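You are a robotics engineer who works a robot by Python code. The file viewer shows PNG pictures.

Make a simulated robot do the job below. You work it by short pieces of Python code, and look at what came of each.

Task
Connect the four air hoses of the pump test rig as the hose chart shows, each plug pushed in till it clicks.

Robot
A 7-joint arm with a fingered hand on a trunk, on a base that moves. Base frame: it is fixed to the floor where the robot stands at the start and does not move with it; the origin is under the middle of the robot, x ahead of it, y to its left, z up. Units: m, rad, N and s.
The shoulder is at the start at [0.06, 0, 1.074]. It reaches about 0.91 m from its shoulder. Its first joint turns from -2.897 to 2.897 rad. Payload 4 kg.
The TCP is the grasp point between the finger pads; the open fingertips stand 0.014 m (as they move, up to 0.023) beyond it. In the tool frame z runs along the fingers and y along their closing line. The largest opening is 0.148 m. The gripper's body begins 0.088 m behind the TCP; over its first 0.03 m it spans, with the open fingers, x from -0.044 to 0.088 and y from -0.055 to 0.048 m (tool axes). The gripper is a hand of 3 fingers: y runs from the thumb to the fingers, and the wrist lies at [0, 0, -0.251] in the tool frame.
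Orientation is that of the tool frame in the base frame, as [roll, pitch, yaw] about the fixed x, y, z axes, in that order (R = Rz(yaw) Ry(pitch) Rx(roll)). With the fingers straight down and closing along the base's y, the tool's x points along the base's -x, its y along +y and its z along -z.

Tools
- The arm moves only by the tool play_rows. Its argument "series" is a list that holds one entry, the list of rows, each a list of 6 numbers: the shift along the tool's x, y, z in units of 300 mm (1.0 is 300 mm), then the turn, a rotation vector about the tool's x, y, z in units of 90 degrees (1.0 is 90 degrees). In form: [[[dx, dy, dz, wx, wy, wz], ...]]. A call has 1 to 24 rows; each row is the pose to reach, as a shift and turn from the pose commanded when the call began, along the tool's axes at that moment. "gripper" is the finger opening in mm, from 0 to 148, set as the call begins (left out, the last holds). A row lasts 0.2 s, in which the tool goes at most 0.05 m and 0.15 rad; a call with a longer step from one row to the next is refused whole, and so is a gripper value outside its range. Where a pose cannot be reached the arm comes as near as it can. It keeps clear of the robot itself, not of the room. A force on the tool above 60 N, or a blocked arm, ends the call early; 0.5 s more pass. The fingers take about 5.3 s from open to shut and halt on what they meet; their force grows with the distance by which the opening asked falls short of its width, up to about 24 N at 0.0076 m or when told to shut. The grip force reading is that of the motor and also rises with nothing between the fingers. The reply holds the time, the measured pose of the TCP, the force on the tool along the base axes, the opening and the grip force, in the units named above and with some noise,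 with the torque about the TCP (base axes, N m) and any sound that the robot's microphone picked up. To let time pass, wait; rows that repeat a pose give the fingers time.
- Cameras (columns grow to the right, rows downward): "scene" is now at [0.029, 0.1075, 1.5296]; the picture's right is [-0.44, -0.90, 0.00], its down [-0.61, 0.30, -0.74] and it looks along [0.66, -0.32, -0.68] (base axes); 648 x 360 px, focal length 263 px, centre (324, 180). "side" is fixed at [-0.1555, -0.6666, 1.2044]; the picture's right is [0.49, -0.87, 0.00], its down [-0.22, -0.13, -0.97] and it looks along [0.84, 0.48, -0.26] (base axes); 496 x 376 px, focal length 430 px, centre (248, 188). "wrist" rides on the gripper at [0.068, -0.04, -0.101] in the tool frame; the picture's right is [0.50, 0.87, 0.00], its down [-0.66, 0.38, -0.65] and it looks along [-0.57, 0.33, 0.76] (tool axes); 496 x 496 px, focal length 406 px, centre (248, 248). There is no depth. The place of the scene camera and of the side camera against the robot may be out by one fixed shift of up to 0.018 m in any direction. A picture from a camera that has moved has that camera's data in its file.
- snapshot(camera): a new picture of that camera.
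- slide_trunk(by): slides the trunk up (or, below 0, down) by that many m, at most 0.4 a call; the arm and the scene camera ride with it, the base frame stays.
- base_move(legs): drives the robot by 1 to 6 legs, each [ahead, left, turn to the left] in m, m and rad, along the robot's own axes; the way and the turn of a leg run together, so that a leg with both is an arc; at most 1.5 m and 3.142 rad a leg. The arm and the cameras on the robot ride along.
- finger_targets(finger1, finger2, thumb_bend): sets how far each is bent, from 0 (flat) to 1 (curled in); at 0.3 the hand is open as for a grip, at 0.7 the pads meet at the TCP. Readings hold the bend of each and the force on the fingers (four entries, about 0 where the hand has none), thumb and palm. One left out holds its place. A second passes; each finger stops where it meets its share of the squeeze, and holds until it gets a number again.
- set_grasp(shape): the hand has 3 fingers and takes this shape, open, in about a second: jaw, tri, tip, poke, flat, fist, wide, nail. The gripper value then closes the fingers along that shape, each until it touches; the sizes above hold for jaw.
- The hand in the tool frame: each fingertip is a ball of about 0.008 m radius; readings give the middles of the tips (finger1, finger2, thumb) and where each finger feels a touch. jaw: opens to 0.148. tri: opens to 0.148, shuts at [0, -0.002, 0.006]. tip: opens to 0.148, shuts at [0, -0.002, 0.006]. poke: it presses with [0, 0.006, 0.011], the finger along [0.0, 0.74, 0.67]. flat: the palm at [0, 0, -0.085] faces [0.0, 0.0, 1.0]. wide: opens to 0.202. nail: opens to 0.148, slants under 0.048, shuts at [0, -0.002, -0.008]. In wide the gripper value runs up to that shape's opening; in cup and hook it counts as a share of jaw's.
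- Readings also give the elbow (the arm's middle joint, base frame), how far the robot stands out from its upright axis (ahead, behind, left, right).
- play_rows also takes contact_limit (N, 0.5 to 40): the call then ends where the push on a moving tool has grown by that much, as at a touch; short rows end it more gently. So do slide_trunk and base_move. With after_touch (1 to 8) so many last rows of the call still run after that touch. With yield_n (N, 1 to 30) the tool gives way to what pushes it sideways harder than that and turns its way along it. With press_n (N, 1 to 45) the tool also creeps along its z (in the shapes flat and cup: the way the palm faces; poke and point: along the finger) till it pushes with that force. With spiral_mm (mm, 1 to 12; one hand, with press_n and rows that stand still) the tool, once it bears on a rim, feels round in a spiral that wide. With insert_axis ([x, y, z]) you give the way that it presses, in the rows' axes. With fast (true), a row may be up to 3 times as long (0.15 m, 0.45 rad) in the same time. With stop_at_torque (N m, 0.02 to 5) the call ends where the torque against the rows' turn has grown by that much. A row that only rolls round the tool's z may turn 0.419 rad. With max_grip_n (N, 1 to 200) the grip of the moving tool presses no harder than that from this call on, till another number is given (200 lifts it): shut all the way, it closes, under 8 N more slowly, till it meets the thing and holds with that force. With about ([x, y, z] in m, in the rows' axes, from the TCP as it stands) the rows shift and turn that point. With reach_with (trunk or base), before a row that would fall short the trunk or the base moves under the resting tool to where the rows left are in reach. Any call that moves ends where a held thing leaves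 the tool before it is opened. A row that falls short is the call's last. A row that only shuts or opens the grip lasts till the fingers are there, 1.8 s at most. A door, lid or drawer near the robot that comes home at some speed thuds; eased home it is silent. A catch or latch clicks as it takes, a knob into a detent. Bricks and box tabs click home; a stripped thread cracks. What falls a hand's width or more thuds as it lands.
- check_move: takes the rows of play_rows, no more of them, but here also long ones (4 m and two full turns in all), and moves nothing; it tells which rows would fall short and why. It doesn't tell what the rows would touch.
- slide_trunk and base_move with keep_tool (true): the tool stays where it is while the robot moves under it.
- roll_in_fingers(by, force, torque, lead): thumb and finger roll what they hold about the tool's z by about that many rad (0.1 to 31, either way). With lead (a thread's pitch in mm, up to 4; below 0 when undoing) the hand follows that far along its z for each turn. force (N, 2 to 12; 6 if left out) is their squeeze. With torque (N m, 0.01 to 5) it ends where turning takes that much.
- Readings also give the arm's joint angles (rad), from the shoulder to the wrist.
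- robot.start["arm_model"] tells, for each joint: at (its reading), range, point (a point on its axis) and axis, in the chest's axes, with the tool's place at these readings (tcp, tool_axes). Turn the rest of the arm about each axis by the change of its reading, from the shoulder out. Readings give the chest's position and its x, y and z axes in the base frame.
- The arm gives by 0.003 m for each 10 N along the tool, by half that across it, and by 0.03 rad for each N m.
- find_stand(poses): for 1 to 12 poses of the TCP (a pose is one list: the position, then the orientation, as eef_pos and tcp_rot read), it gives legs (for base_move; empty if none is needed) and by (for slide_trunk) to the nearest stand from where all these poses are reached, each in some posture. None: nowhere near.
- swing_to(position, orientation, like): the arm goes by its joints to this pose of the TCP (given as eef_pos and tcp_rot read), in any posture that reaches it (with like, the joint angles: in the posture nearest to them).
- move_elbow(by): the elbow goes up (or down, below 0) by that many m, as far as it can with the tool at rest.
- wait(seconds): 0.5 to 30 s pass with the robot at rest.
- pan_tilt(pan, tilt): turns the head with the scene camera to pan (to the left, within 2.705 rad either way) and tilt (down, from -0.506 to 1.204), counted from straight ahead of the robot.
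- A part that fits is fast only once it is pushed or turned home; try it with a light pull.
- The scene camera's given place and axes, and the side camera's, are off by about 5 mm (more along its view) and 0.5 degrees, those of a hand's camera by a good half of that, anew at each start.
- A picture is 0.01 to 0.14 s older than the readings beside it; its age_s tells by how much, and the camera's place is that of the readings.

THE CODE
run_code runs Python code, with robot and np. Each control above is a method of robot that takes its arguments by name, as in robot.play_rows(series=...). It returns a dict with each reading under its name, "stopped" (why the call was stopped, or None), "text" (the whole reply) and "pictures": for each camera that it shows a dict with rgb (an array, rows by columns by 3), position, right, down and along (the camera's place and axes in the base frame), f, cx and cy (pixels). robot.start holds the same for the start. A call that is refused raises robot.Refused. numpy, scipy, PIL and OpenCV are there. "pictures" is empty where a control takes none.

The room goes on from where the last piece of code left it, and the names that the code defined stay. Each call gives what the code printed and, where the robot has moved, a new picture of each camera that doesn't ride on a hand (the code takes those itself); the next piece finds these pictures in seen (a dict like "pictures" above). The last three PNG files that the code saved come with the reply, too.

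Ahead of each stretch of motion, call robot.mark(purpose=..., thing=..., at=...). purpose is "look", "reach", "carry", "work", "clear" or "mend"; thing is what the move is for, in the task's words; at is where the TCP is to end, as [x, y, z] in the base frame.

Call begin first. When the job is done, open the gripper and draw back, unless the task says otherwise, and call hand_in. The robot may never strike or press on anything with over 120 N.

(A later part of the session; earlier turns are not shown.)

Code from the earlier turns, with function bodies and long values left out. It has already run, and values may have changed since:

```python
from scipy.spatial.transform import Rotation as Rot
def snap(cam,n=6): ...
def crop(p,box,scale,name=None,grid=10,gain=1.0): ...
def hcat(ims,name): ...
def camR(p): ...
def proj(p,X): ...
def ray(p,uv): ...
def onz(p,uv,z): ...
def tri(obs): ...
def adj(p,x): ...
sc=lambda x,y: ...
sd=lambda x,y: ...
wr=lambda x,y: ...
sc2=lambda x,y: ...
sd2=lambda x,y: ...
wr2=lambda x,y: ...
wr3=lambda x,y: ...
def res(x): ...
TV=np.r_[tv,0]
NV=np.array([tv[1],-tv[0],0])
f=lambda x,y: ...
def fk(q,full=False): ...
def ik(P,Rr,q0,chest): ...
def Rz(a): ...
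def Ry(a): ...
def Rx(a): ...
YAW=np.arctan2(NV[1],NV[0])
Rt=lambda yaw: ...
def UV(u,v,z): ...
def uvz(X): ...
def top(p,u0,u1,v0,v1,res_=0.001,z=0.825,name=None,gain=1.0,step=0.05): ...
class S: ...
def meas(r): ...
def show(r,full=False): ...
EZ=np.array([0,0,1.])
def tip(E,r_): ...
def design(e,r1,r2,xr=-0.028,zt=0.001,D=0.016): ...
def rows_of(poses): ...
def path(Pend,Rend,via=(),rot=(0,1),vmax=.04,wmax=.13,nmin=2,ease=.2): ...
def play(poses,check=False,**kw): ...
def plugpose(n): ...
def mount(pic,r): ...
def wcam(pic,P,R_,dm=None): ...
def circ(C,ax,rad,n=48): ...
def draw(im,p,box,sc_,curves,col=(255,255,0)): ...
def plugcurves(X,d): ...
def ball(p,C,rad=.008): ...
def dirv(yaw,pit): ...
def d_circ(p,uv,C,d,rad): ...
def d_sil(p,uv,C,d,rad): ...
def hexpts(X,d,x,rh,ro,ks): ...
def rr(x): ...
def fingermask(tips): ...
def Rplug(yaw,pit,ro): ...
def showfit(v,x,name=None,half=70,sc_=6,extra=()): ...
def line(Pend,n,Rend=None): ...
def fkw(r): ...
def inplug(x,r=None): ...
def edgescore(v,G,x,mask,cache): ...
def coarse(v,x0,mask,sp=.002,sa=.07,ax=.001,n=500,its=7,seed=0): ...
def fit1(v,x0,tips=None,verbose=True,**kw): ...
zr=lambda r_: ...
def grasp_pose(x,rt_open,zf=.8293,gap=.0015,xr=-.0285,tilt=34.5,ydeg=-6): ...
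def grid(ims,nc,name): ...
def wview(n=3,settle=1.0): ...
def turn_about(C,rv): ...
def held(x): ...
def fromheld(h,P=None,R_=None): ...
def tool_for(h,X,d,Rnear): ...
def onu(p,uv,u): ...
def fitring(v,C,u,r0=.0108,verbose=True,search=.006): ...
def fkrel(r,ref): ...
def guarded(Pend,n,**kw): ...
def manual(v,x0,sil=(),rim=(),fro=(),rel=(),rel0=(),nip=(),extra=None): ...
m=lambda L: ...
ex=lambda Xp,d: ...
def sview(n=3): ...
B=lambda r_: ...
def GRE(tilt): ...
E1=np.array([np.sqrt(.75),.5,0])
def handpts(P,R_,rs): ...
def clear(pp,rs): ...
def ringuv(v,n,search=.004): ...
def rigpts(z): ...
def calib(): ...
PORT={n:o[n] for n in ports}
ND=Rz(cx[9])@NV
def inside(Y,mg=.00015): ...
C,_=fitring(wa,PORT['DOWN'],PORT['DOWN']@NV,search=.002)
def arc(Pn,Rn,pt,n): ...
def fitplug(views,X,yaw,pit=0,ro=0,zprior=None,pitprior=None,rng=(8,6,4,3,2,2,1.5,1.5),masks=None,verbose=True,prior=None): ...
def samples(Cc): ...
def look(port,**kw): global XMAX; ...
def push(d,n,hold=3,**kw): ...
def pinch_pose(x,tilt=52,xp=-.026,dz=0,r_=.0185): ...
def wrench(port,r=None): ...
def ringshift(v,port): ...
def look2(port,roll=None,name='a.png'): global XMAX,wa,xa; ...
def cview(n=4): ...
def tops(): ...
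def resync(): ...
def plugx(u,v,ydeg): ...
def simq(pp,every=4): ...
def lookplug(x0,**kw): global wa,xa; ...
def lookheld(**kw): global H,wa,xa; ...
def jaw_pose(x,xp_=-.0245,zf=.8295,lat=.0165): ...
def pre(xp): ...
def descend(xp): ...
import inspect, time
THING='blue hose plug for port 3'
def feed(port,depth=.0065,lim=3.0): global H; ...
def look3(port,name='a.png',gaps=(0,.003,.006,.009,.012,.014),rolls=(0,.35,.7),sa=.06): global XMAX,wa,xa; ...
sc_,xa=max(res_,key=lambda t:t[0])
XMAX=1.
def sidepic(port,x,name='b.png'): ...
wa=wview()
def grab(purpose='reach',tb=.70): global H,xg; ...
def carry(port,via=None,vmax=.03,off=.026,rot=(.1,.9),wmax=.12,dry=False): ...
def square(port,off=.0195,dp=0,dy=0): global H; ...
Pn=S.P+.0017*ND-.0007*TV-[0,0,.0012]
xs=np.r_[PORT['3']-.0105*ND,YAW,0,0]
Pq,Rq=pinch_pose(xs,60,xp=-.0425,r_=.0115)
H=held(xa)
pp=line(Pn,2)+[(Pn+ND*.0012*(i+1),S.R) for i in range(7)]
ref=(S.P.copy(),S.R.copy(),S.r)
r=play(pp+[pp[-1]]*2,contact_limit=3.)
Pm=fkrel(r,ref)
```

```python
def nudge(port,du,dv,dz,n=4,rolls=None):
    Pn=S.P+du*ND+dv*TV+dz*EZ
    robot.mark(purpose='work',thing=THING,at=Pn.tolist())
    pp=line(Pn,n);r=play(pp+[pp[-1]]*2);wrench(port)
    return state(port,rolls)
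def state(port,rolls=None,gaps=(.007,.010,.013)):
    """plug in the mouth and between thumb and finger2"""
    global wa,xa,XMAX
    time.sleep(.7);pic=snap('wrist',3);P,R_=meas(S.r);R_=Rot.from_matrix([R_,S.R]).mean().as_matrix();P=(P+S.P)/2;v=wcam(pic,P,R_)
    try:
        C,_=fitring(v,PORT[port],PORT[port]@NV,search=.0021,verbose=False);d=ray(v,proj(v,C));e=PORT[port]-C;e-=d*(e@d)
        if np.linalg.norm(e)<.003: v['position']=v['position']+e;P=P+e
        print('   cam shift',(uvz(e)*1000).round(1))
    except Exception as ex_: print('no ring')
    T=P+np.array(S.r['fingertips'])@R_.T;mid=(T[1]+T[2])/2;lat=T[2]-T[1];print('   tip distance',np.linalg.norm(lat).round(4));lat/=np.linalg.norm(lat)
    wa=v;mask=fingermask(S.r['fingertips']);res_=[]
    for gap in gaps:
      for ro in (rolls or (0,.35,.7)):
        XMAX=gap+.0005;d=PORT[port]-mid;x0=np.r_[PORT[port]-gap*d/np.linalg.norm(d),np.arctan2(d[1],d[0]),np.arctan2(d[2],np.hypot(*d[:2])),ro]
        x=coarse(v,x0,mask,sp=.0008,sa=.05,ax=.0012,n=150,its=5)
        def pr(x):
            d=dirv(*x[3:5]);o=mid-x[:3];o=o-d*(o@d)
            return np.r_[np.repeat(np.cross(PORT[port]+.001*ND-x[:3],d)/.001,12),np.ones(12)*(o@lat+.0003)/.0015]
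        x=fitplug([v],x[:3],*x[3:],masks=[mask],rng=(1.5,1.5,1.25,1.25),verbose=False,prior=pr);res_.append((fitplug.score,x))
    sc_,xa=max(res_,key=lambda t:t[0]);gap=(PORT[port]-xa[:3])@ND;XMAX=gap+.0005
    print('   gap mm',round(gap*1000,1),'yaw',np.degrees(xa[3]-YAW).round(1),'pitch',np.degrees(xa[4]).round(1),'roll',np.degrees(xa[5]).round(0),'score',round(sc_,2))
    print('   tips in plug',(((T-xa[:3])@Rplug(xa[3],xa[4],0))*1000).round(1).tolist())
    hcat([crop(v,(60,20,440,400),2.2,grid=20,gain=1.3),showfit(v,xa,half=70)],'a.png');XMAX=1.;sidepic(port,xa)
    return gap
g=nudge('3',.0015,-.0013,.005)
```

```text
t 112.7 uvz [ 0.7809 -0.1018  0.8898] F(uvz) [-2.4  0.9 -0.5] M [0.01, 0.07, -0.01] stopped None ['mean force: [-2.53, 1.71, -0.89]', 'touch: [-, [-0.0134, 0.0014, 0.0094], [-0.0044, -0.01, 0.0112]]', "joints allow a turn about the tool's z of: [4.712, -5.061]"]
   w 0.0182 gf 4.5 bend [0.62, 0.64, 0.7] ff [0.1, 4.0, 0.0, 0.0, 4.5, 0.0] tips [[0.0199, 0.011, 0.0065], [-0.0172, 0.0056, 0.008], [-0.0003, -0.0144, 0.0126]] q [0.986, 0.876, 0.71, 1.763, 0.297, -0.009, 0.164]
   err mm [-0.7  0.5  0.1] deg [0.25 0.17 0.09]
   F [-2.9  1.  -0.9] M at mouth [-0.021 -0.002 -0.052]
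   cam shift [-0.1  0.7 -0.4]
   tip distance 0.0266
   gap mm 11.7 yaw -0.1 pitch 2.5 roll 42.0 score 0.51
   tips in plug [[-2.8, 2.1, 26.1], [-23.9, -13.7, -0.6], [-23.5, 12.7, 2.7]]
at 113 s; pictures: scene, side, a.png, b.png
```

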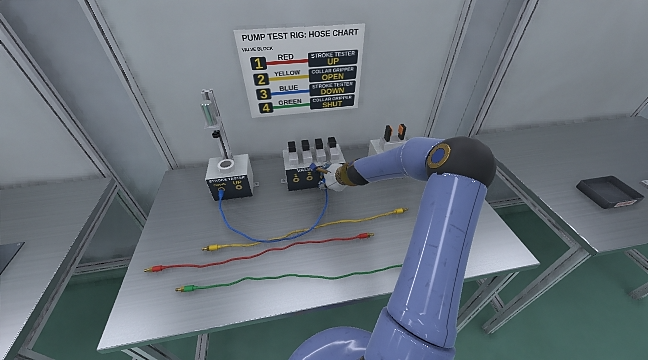

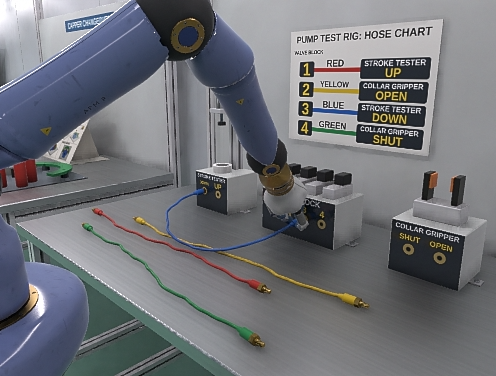

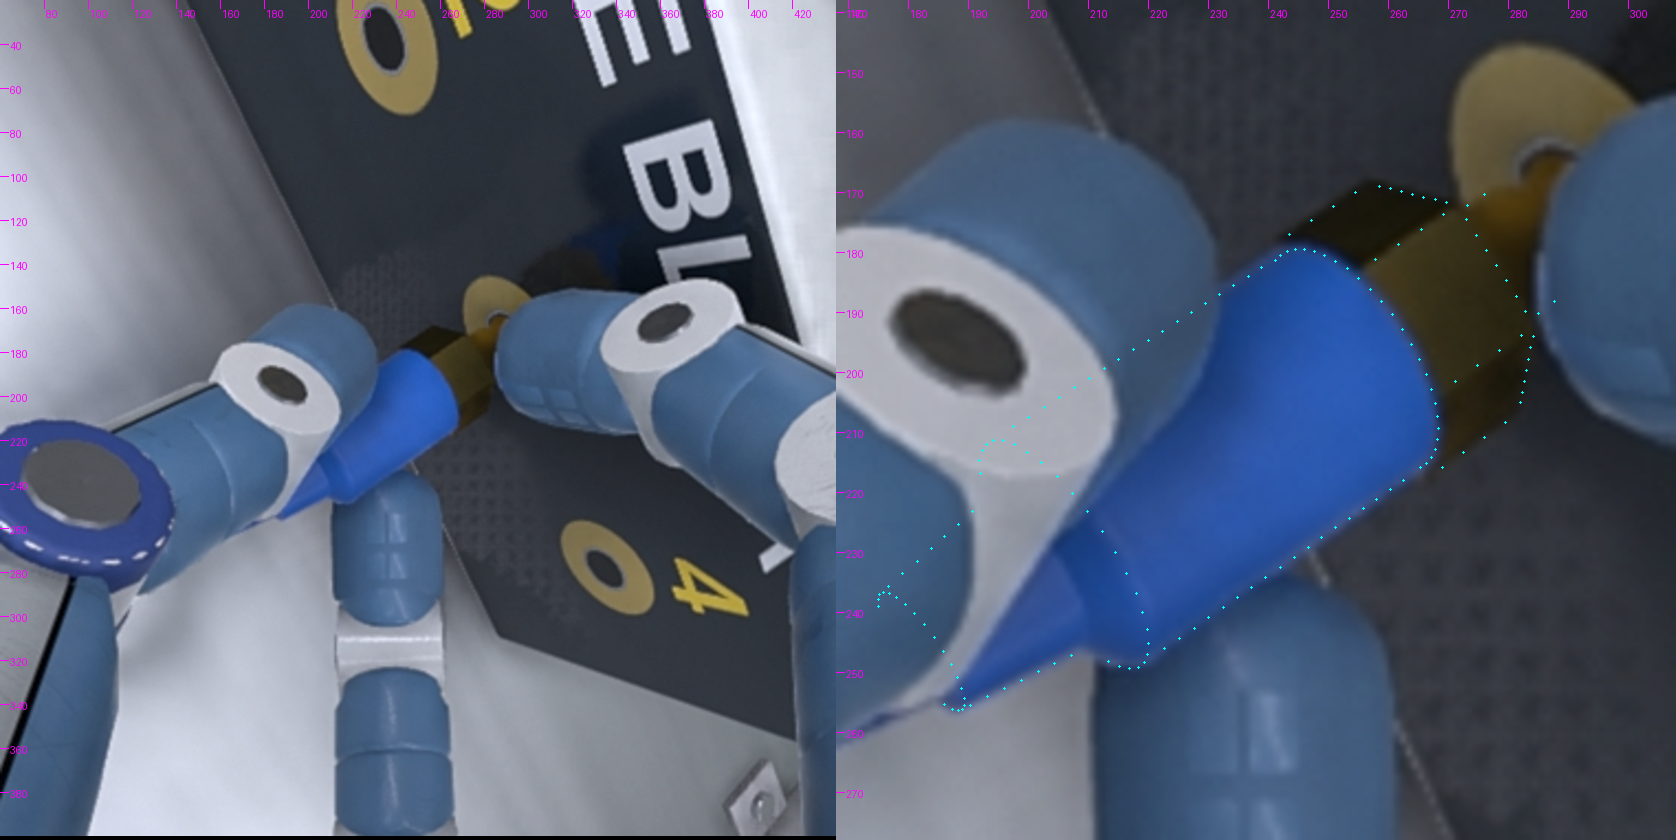

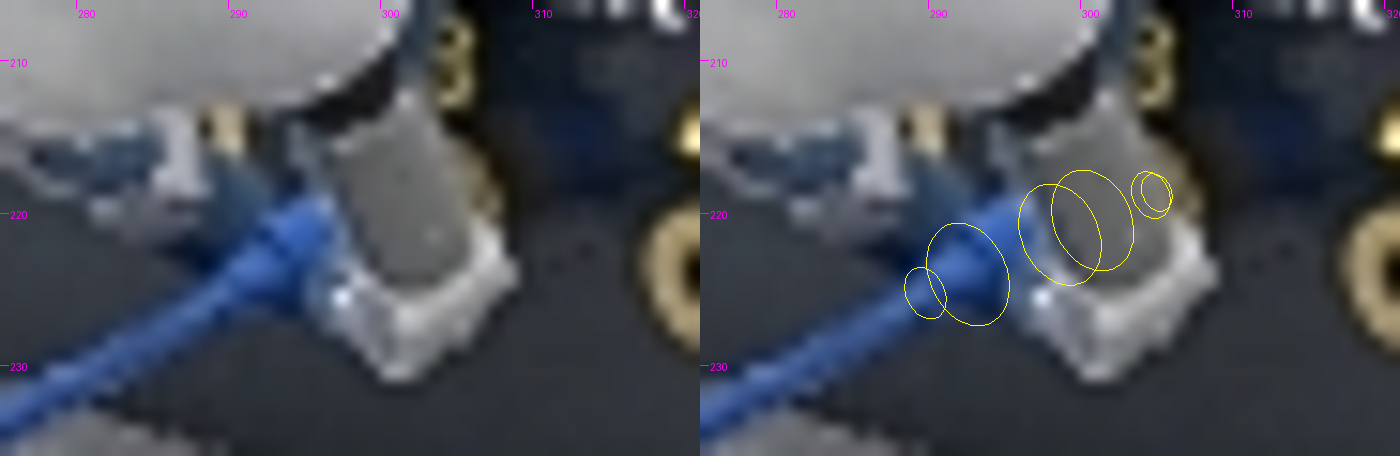

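```python
g=nudge('3',.0032,0,.0008,rolls=(.6,.8))
```

```text
t 114.1 uvz [ 0.7829 -0.1028  0.8904] F(uvz) [-4.9  0.9 -0.7] M [0.04, 0.06, 0.01] stopped None ['mean force: [-4.55, 1.47, -0.83]', 'touch: [-, [-0.0142, 0.0001, 0.0077], [-0.0039, -0.0107, 0.0112]]', "joints allow a turn about the tool's z of: [5.411, -6.283]"]
   w 0.0187 gf 4.6 bend [0.62, 0.64, 0.7] ff [0.0, 4.2, 0.0, 0.1, 4.6, 0.0] tips [[0.0199, 0.011, 0.0065], [-0.017, 0.0052, 0.0071], [-0.0003, -0.0144, 0.0126]] q [0.977, 0.876, 0.702, 1.751, 0.298, 0.0, 0.168]
   err mm [-1.9 -0.5 -0.1] deg [0.28 0.2  0.13]
   F [-4.8  0.2 -0.8] M at mouth [ 0.022 -0.03  -0.013]
   cam shift [-0.6  0.8 -0.7]
   tip distance 0.0263
   gap mm 10.2 yaw 0.4 pitch 3.3 roll 42.0 score 0.52
   tips in plug [[-1.7, 1.8, 26.5], [-24.0, -13.7, 0.8], [-22.7, 12.5, 3.4]]
at 114 s; pictures: scene, side, a.png, b.png
```

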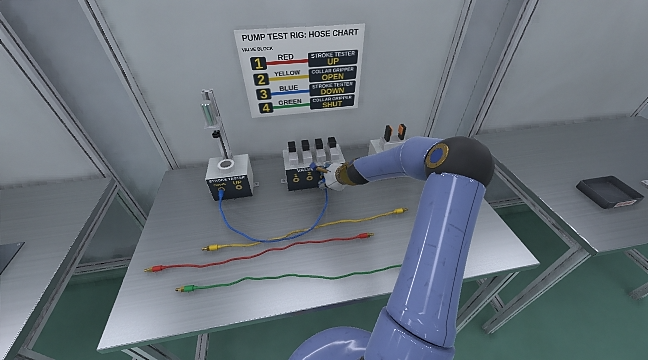

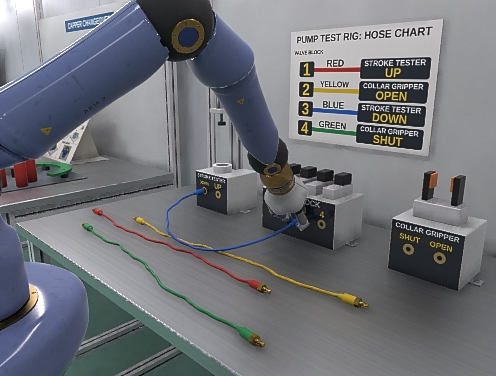

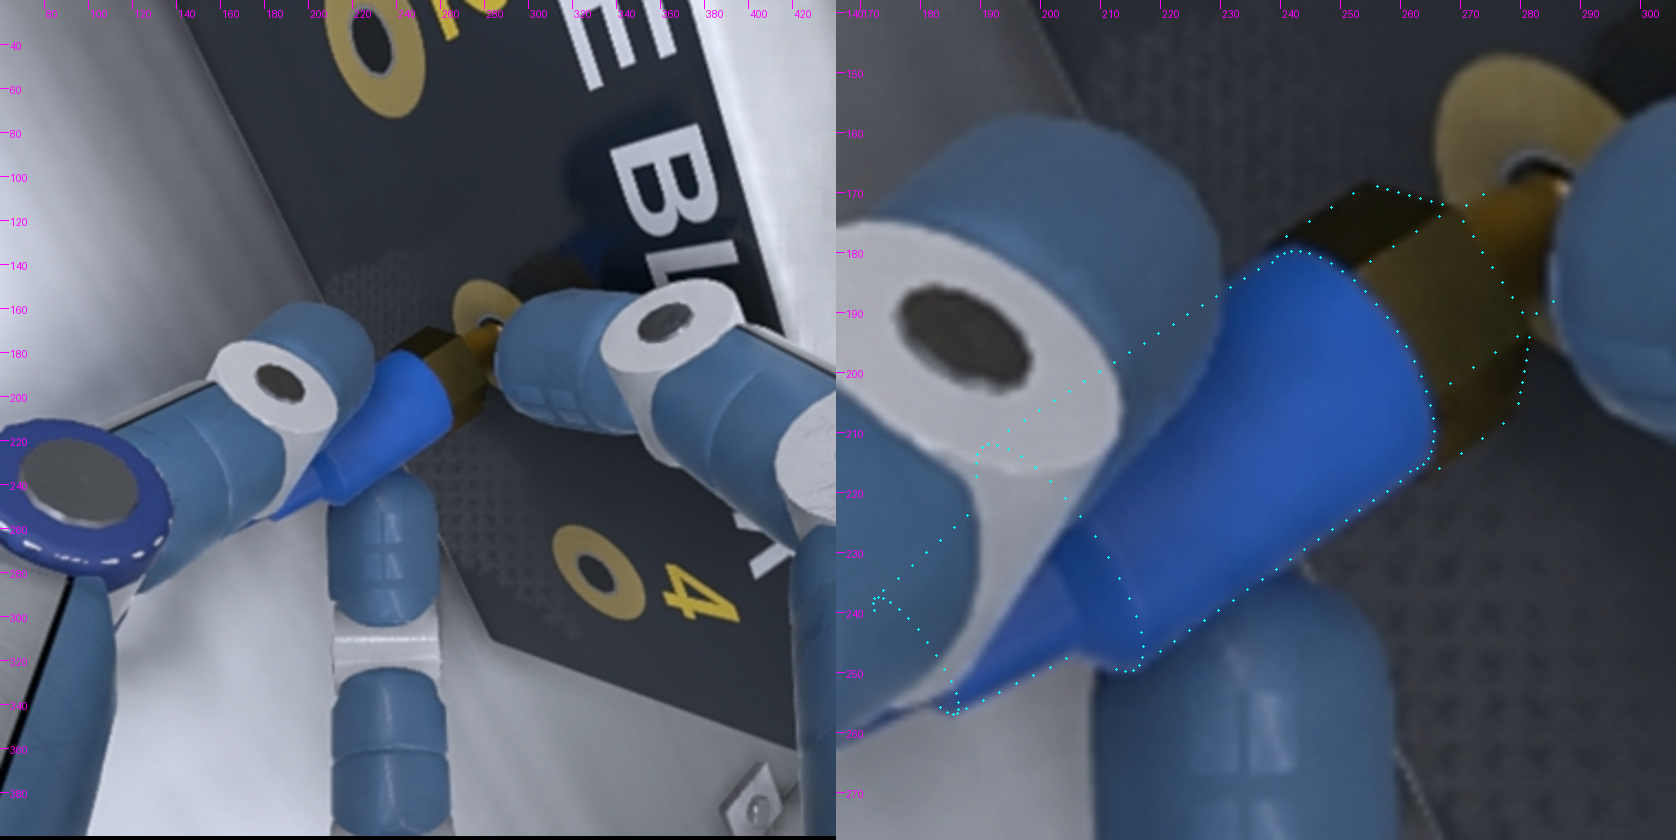

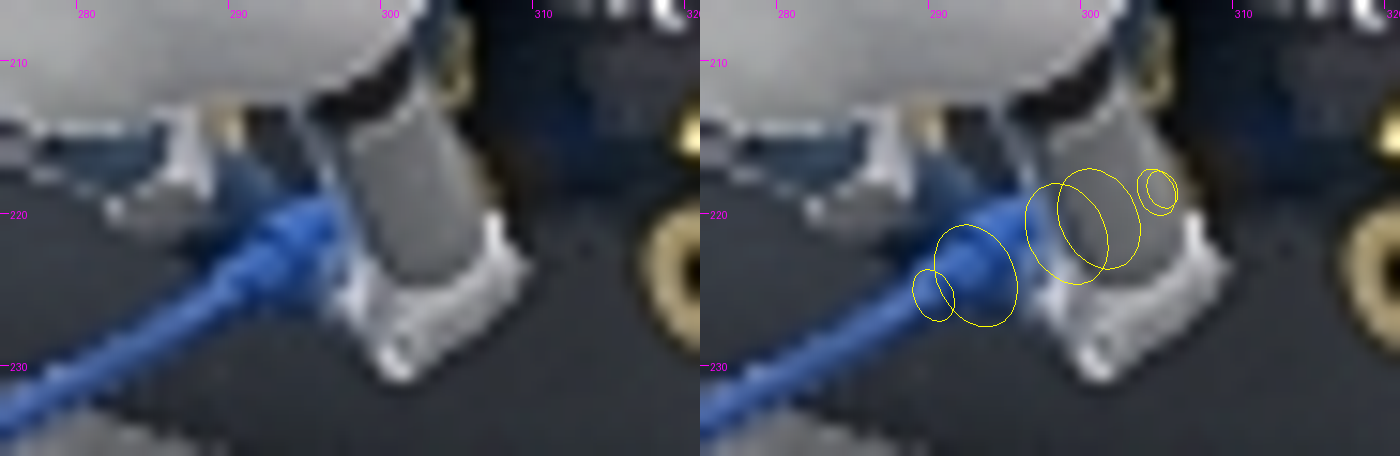

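```python
g=nudge('3',.0026,0.0002,.0004,rolls=(.6,.8))
```

```text
t 115.4 uvz [ 0.7865 -0.1019  0.8904] F(uvz) [-3.9  0.5 -0.8] M [-0.02, 0.05, 0.01] stopped None ['mean force: [-3.32, 1.08, -0.74]', 'touch: [-, [-0.0138, -0.0001, 0.0092], [-0.0038, -0.0105, 0.0112]]', "joints allow a turn about the tool's z of: [5.411, -6.283]"]
   w 0.0186 gf 5.0 bend [0.62, 0.64, 0.7] ff [0.2, 4.4, 0.0, 0.1, 4.4, 0.0] tips [[0.0199, 0.011, 0.0065], [-0.017, 0.0052, 0.0071], [-0.0003, -0.0144, 0.0126]] q [0.969, 0.878, 0.696, 1.738, 0.3, 0.003, 0.169]
   err mm [-0.9  0.2 -0.5] deg [0.25 0.17 0.09]
   F [-3.5  0.2 -0.7] M at mouth [-0.033 -0.031 -0.003]
   cam shift [-0.4  0.9 -0.6]
   tip distance 0.0263
   gap mm 6.8 yaw -0.6 pitch 3.2 roll 43.0 score 0.55
   tips in plug [[-1.8, 2.2, 26.6], [-23.8, -13.6, 0.9], [-23.0, 12.6, 3.5]]
at 115 s; pictures: scene, side, a.png, b.png
```

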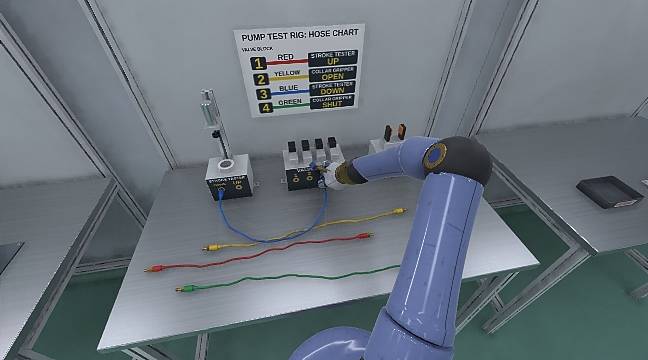

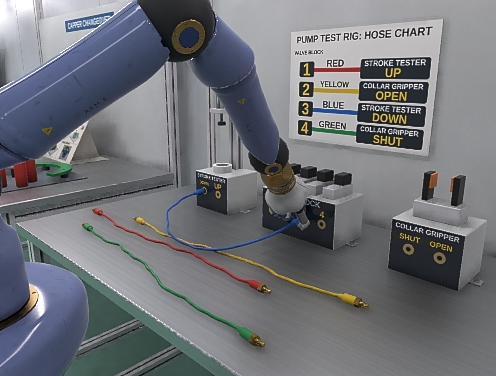

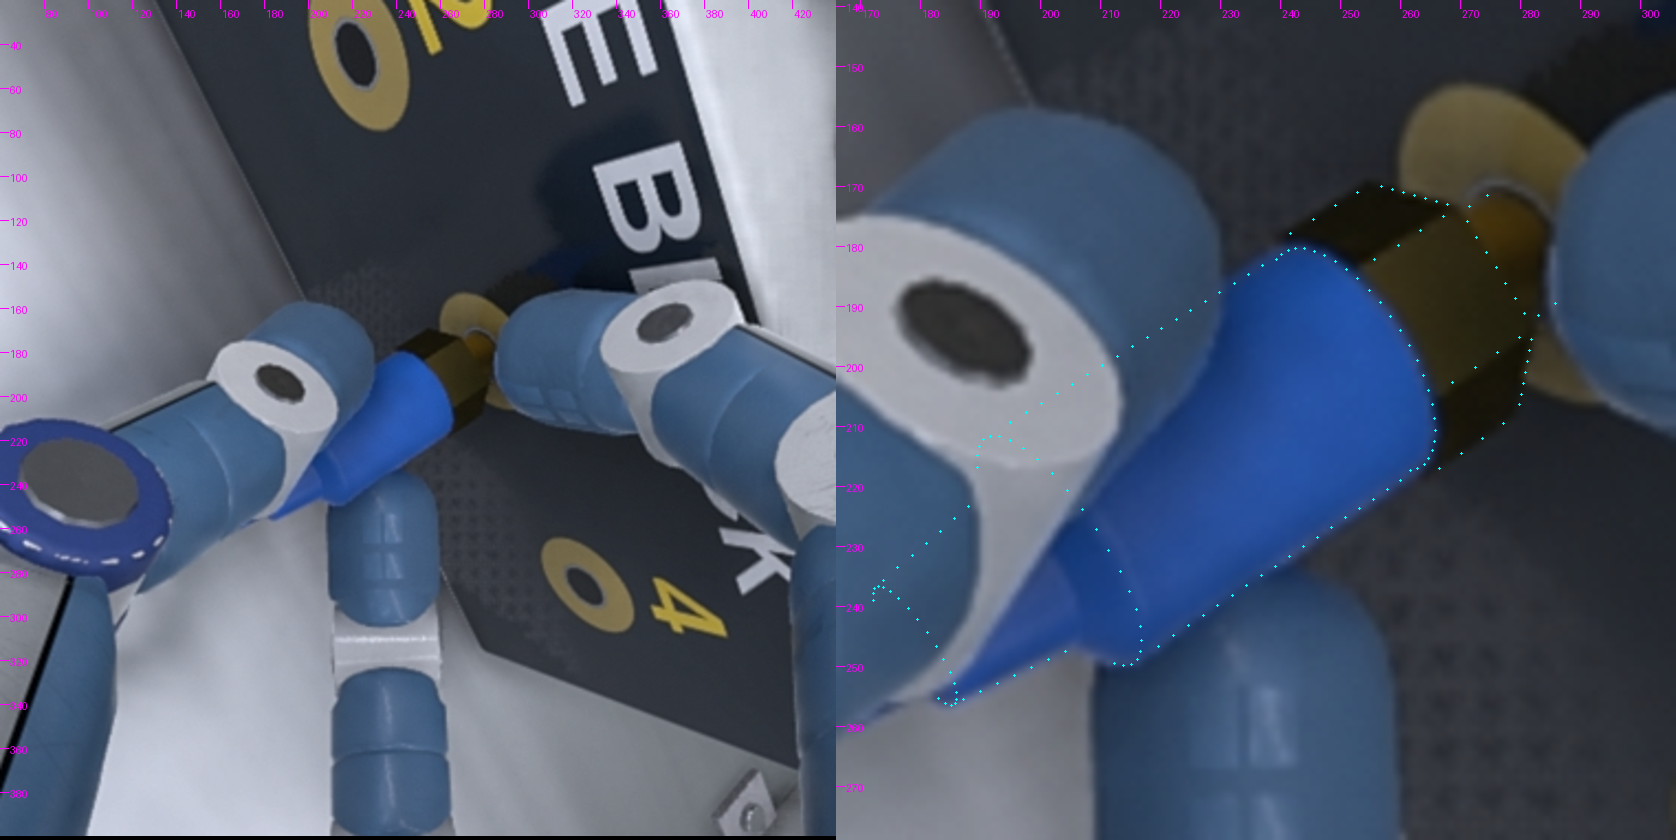

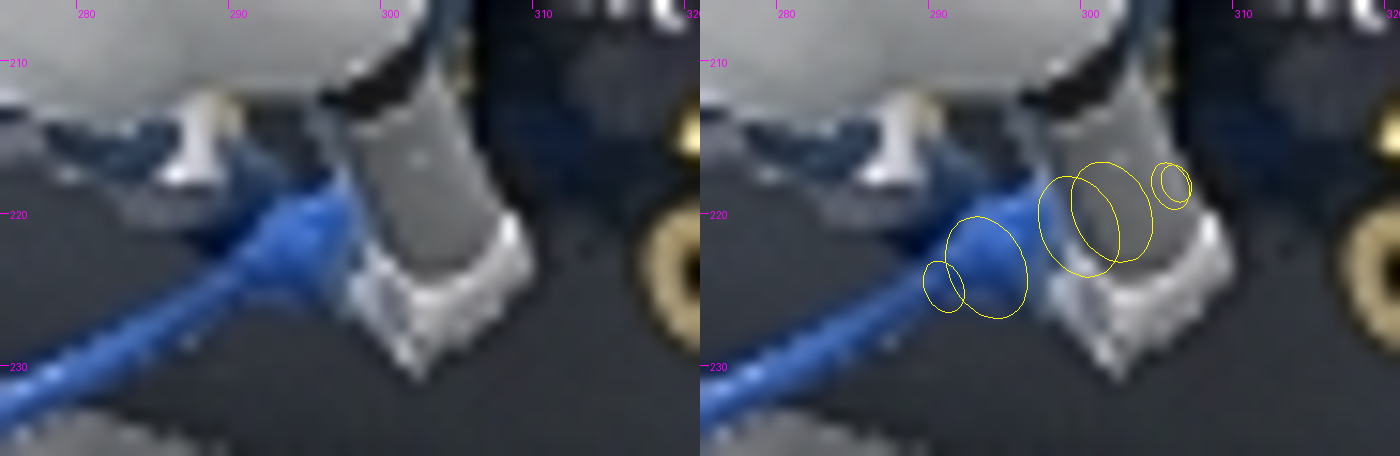

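```python
robot.mark(purpose='work',thing=THING,at=(S.P+.008*ND).tolist())
r=robot.finger_targets(finger1=0.675);show(r);wrench('3')
if min(r['finger forces'][1],r['finger forces'][4])>3: g=nudge('3',.0085,0.0002,.0003,n=6,rolls=(.6,.8))
g=look3('3',gaps=(0,.002,.004,.007),rolls=(.6,.8),name='c.png')
```

```text
t 116.7 uvz [ 0.7889 -0.1018  0.8928] F(uvz) [ 1.  -1.   2.8] M [-0.03, -0.02, -0.02] stopped None ['mean force: [-0.86, 0.92, 0.44]', 'touch: [-, [-0.0149, 0.0008, 0.011], [-0.0052, -0.0098, 0.0132]]']
   w 0.0084 gf 3.0 bend [0.67, 0.65, 0.7] ff [0.0, 3.5, 0.1, 0.0, 1.9, 0.1] tips [[0.0119, 0.0072, 0.0059], [-0.0156, 0.0059, 0.0068], [0.0, -0.0135, 0.0109]] q [0.969, 0.88, 0.696, 1.737, 0.3, 0.002, 0.168]
   err mm [1.4 0.3 1.9] deg [ 0.16 -0.03  0.01]
   F [-1.1  0.7  0.4] M at mouth [-0.036 -0.033 -0.041]
   cam shift [-1.1  0.8 -1. ]
   gap mm 6.3 yaw 2.1 pitch 9.1 roll 48.0 score 0.44
at 117 s; pictures: scene, side, c.png
```

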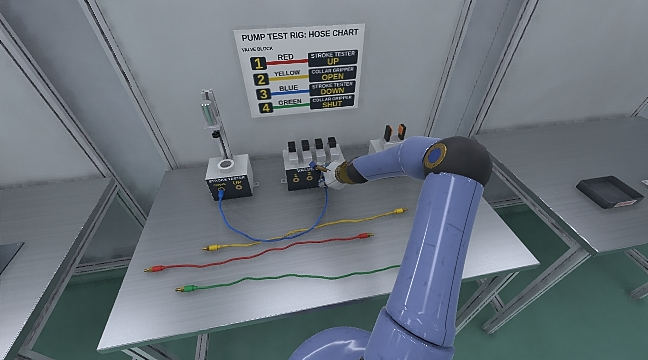

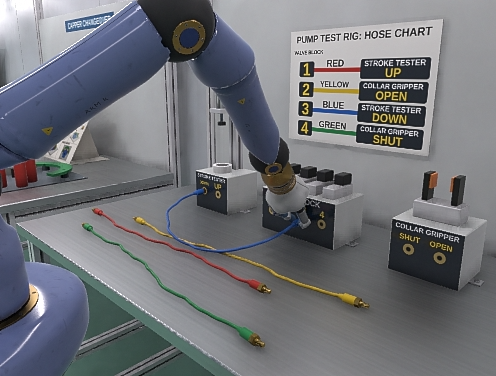

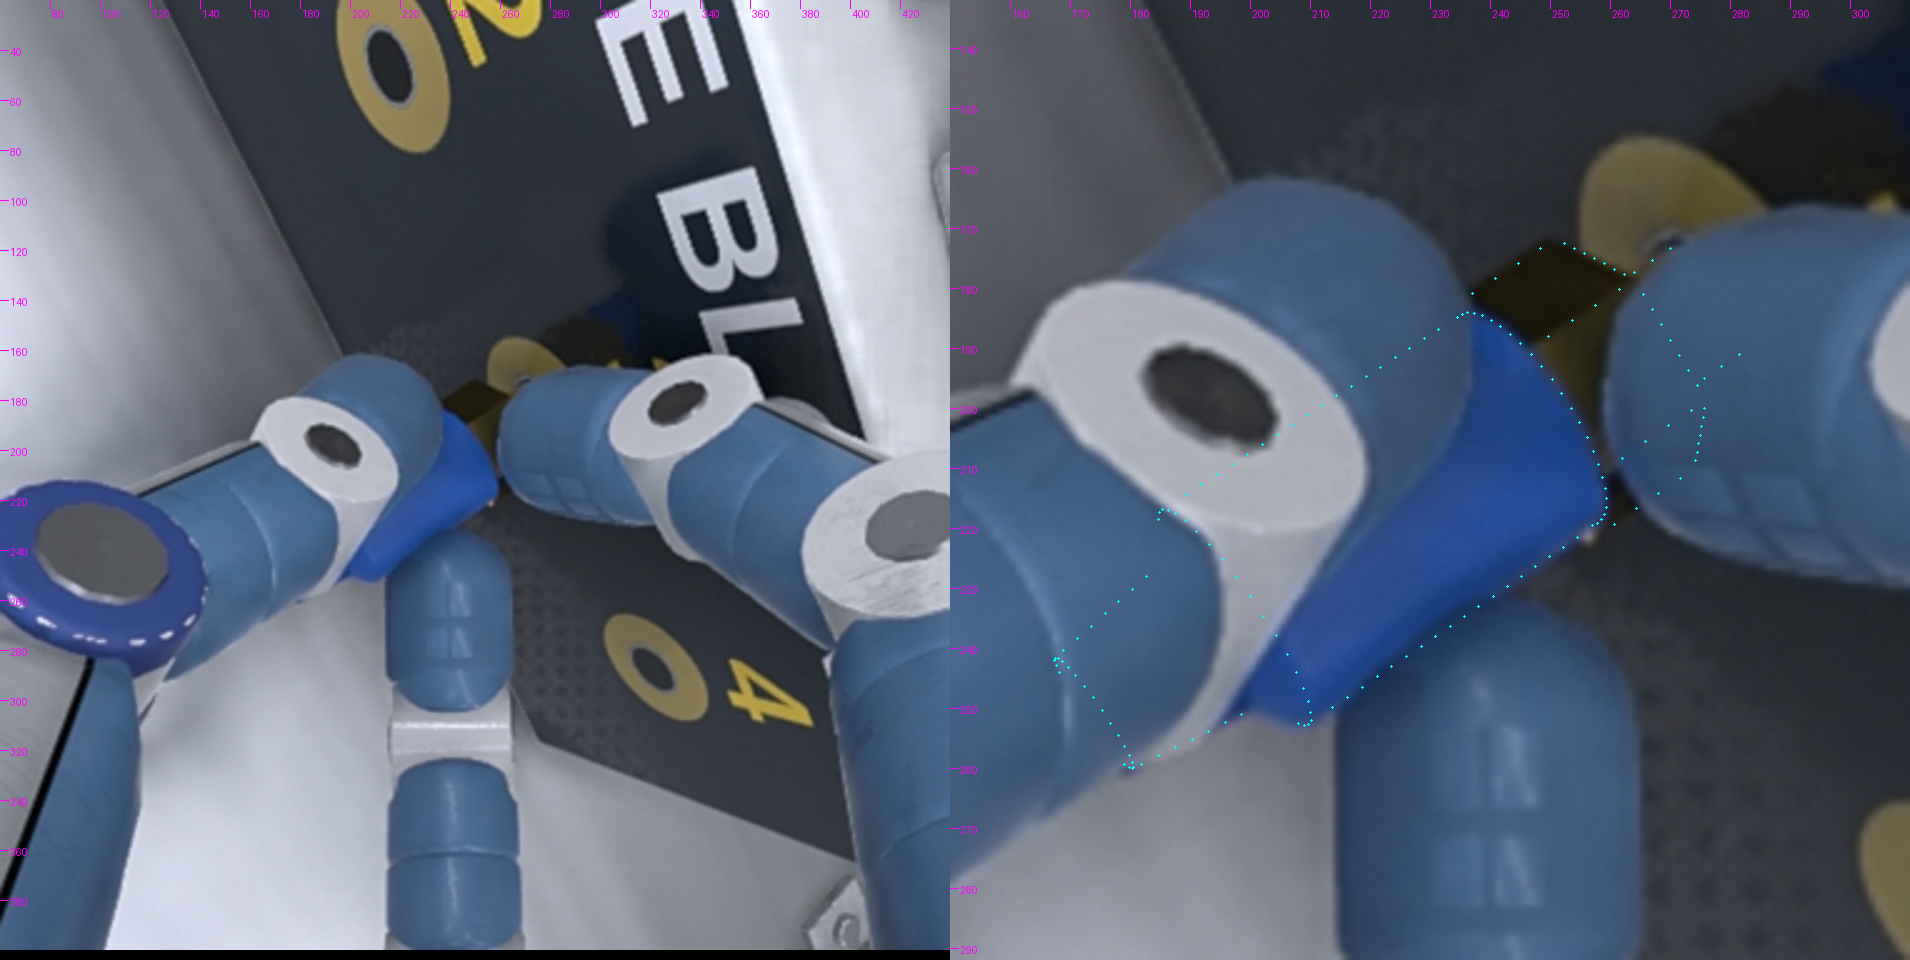

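```python
RPUSH=Rz(YAW)@GRE(61)
def behind(port,gap,n=None,hold=2):
    Pn=PORT[port]-(.0448+gap)*ND-.0005*TV+.0100*EZ
    n=n or max(4,int(np.ceil(Rot.from_matrix(RPUSH@S.R.T).magnitude()/.06)))
    pp=[(S.P,S.R)]*hold+arc(Pn,RPUSH,EZ*.006-E1*.011,n)
    robot.mark(purpose='reach',thing=THING,at=Pn.tolist())
    r=play(pp,gripper=26)
    if r['stopped']: return r
    return play([(S.P,S.R)],gripper=7,max_grip_n=5)
r=behind('3',.007);wrench('3')
g=look3('3',gaps=(.005,.007,.009),rolls=(.6,.8,1.));inplug(xa);sidepic('3',xa)
```

```text
t 120.0 uvz [ 0.7658 -0.1012  0.8859] F(uvz) [-0.4 -0.6 -0.4] M [0.0, 0.05, 0.03] stopped None ["joints allow a turn about the tool's z of: [4.189, -6.109]"]
   w 0.0253 gf 0.0 bend [0.63, 0.63, 0.63] ff [0.0, 0.1, 0.0, 0.0, 0.1, 0.0] tips [[0.0191, 0.0104, 0.0061], [-0.0188, 0.0101, 0.006], [-0.0005, -0.0216, 0.0056]] q [1.028, 0.984, 0.841, 2.042, 0.23, -0.749, 0.199]
   err mm [ 0.8 -1.   0.2] deg [ 0.24 -0.04  0.22]
t 121.5 uvz [ 0.7656 -0.1011  0.8855] F(uvz) [-0.8  0.3 -0.3] M [0.0, 0.0, -0.01] stopped None ['mean force: [-0.37, 0.18, 0.01]', "joints allow a turn about the tool's z of: [4.189, -6.109]"]
   w 0.0068 gf 0.0 bend [0.7, 0.7, 0.68] ff [0.0, 0.0, 0.1, 0.0, 0.1, 0.0] tips [[0.0077, 0.0037, 0.0051], [-0.0083, 0.0047, 0.005], [0.0007, -0.0094, 0.006]] q [1.028, 0.984, 0.841, 2.042, 0.23, -0.75, 0.199]
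   err mm [ 0.5 -0.8 -0.2] deg [ 0.1  -0.02  0.19]
   F [-0.4  0.1  0. ] M at mouth [-0.001 -0.003 -0.015]
   cam shift [0.5 0.8 0. ]
   gap mm 6.8 yaw -0.7 pitch 6.1 roll 48.0 score 0.75
   f1 [-34.6  -0.6  19.5] rho 19.5 elev 88.0
   f2 [-42.2  -9.5   8.6] rho 12.9 elev 42.0
   th [-41.2   7.2   8.7] rho 11.3 elev 50.0
at 121 s; pictures: scene, side, a.png, b.png
```

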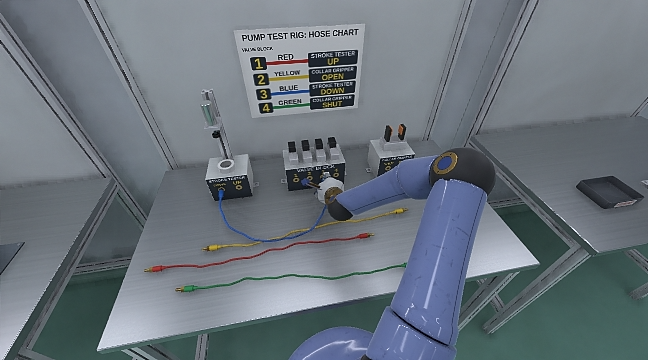

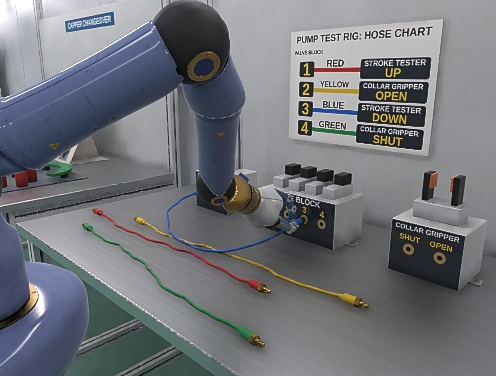

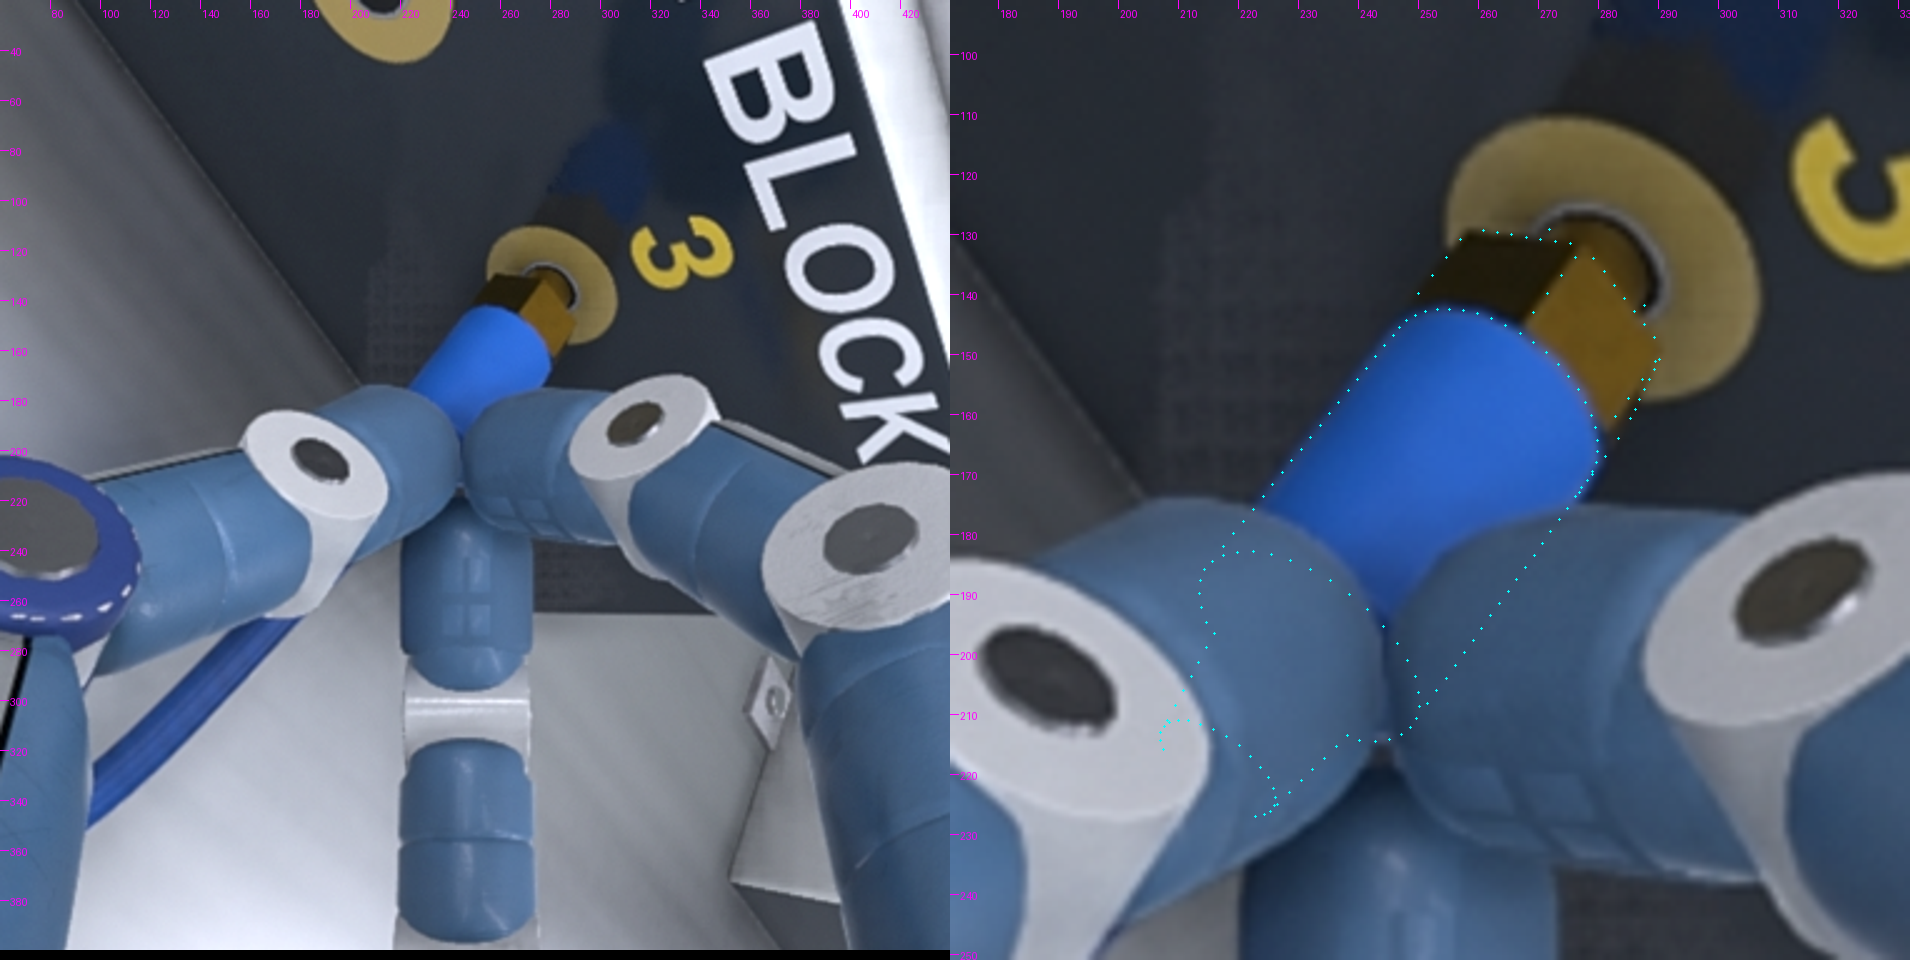

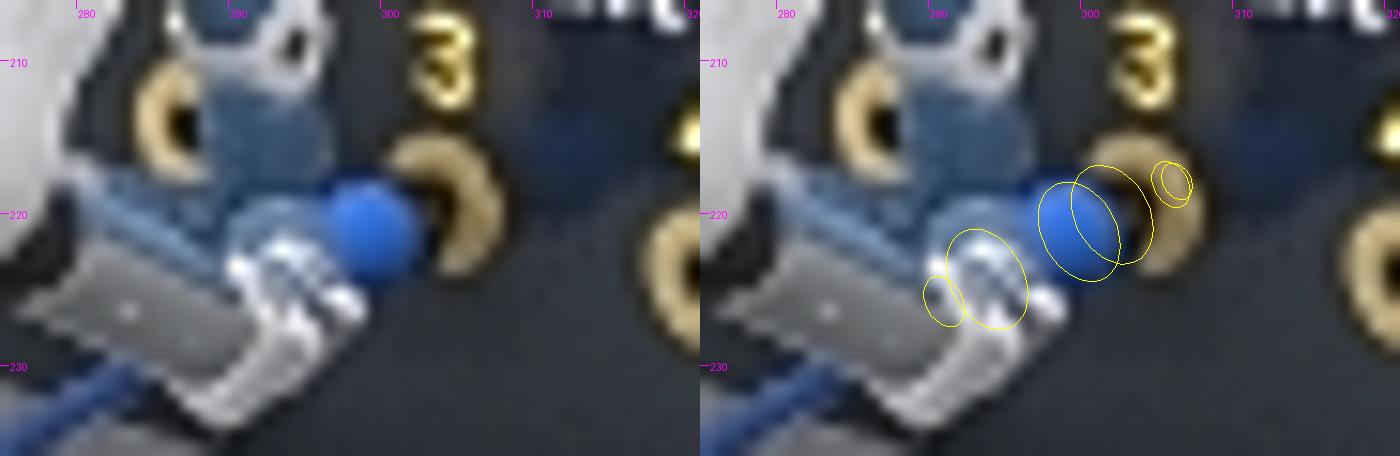

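```python
def home(port,uend=-.0335,zend=.0085,lim=18):
    Pe=PORT[port]+uend*ND-.0003*TV+zend*EZ;P0_=S.P.copy();L=(Pe-P0_)@ND;lat=Pe-P0_-L*ND
    n=int(np.ceil(L/.0018));pp=[(S.P,S.R)]+[(P0_+ND*L*i/n+lat*np.clip((L*i/n-.001)/.006,0,1),S.R) for i in range(1,n+1)]
    robot.mark(purpose='work',thing=THING,at=Pe.tolist())
    r=play(pp+[pp[-1]]*2,gripper=7,max_grip_n=5);wrench(port);return r
robot.mark(purpose='reach',thing=THING,at=(S.P-[0,0,.008]).tolist())
r=play([(S.P,S.R)]+line(S.P-[0,0,.008]+.0007*TV,3),gripper=14)
r=home('3')
g=look3('3',gaps=(0,.002,.005),rolls=(.6,.8,1.));inplug(xa);sidepic('3',xa)
```

```text
t 123.0 uvz [ 0.7666 -0.0998  0.877 ] F(uvz) [ 0.1  0.1 -0.4] M [-0.01, -0.02, 0.01] stopped None ["joints allow a turn about the tool's z of: [4.189, -6.109]"]
   w 0.0145 gf 0.0 bend [0.66, 0.67, 0.66] ff [0.0, 0.0, 0.0, 0.1, 0.1, 0.1] tips [[0.0133, 0.0075, 0.0059], [-0.0128, 0.0068, 0.005], [-0.0001, -0.0142, 0.0061]] q [1.021, 1.009, 0.831, 2.037, 0.213, -0.764, 0.201]
   err mm [ 1.5 -0.2 -0.7] deg [ 0.1  -0.02  0.19]
t 126.3 uvz [ 0.779  -0.0993  0.8845] F(uvz) [-11.3   0.1   1.1] M [0.0, 0.06, 0.05] stopped None ['mean force: [-11.46, 3.65, 0.38]', 'touch: [[0.0027, 0.001, 0.0087], [-0.007, 0.0015, 0.0068], [-0.0014, -0.0081, 0.0079]]', "joints allow a turn about the tool's z of: [4.189, -6.109]", 'heard: snap']
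   w 0.0114 gf 4.7 bend [0.71, 0.68, 0.67] ff [2.9, 5.4, 0.0, 0.0, 5.8, 0.0] tips [[0.0054, 0.0032, 0.0039], [-0.0103, 0.0057, 0.0046], [-0.0001, -0.0117, 0.0051]] q [0.998, 0.997, 0.824, 1.984, 0.244, -0.714, 0.19]
   err mm [-4.4  0.7  0.3] deg [0.27 0.18 0.26]
   F [-12.    0.5   0.4] M at mouth [-0.02  -0.033  0.035]
   cam shift [ 0.  -0.1  0.1]
   gap mm -0.2 yaw -0.1 pitch 1.0 roll 43.0 score 0.62
   f1 [-27.   -0.8  12.7] rho 12.7 elev 87.0
   f2 [-32.6 -10.8   1.6] rho 10.9 elev 9.0
   th [-32.1   9.4   1.5] rho 9.5 elev 9.0
at 126 s; pictures: scene, side, a.png, b.png
```

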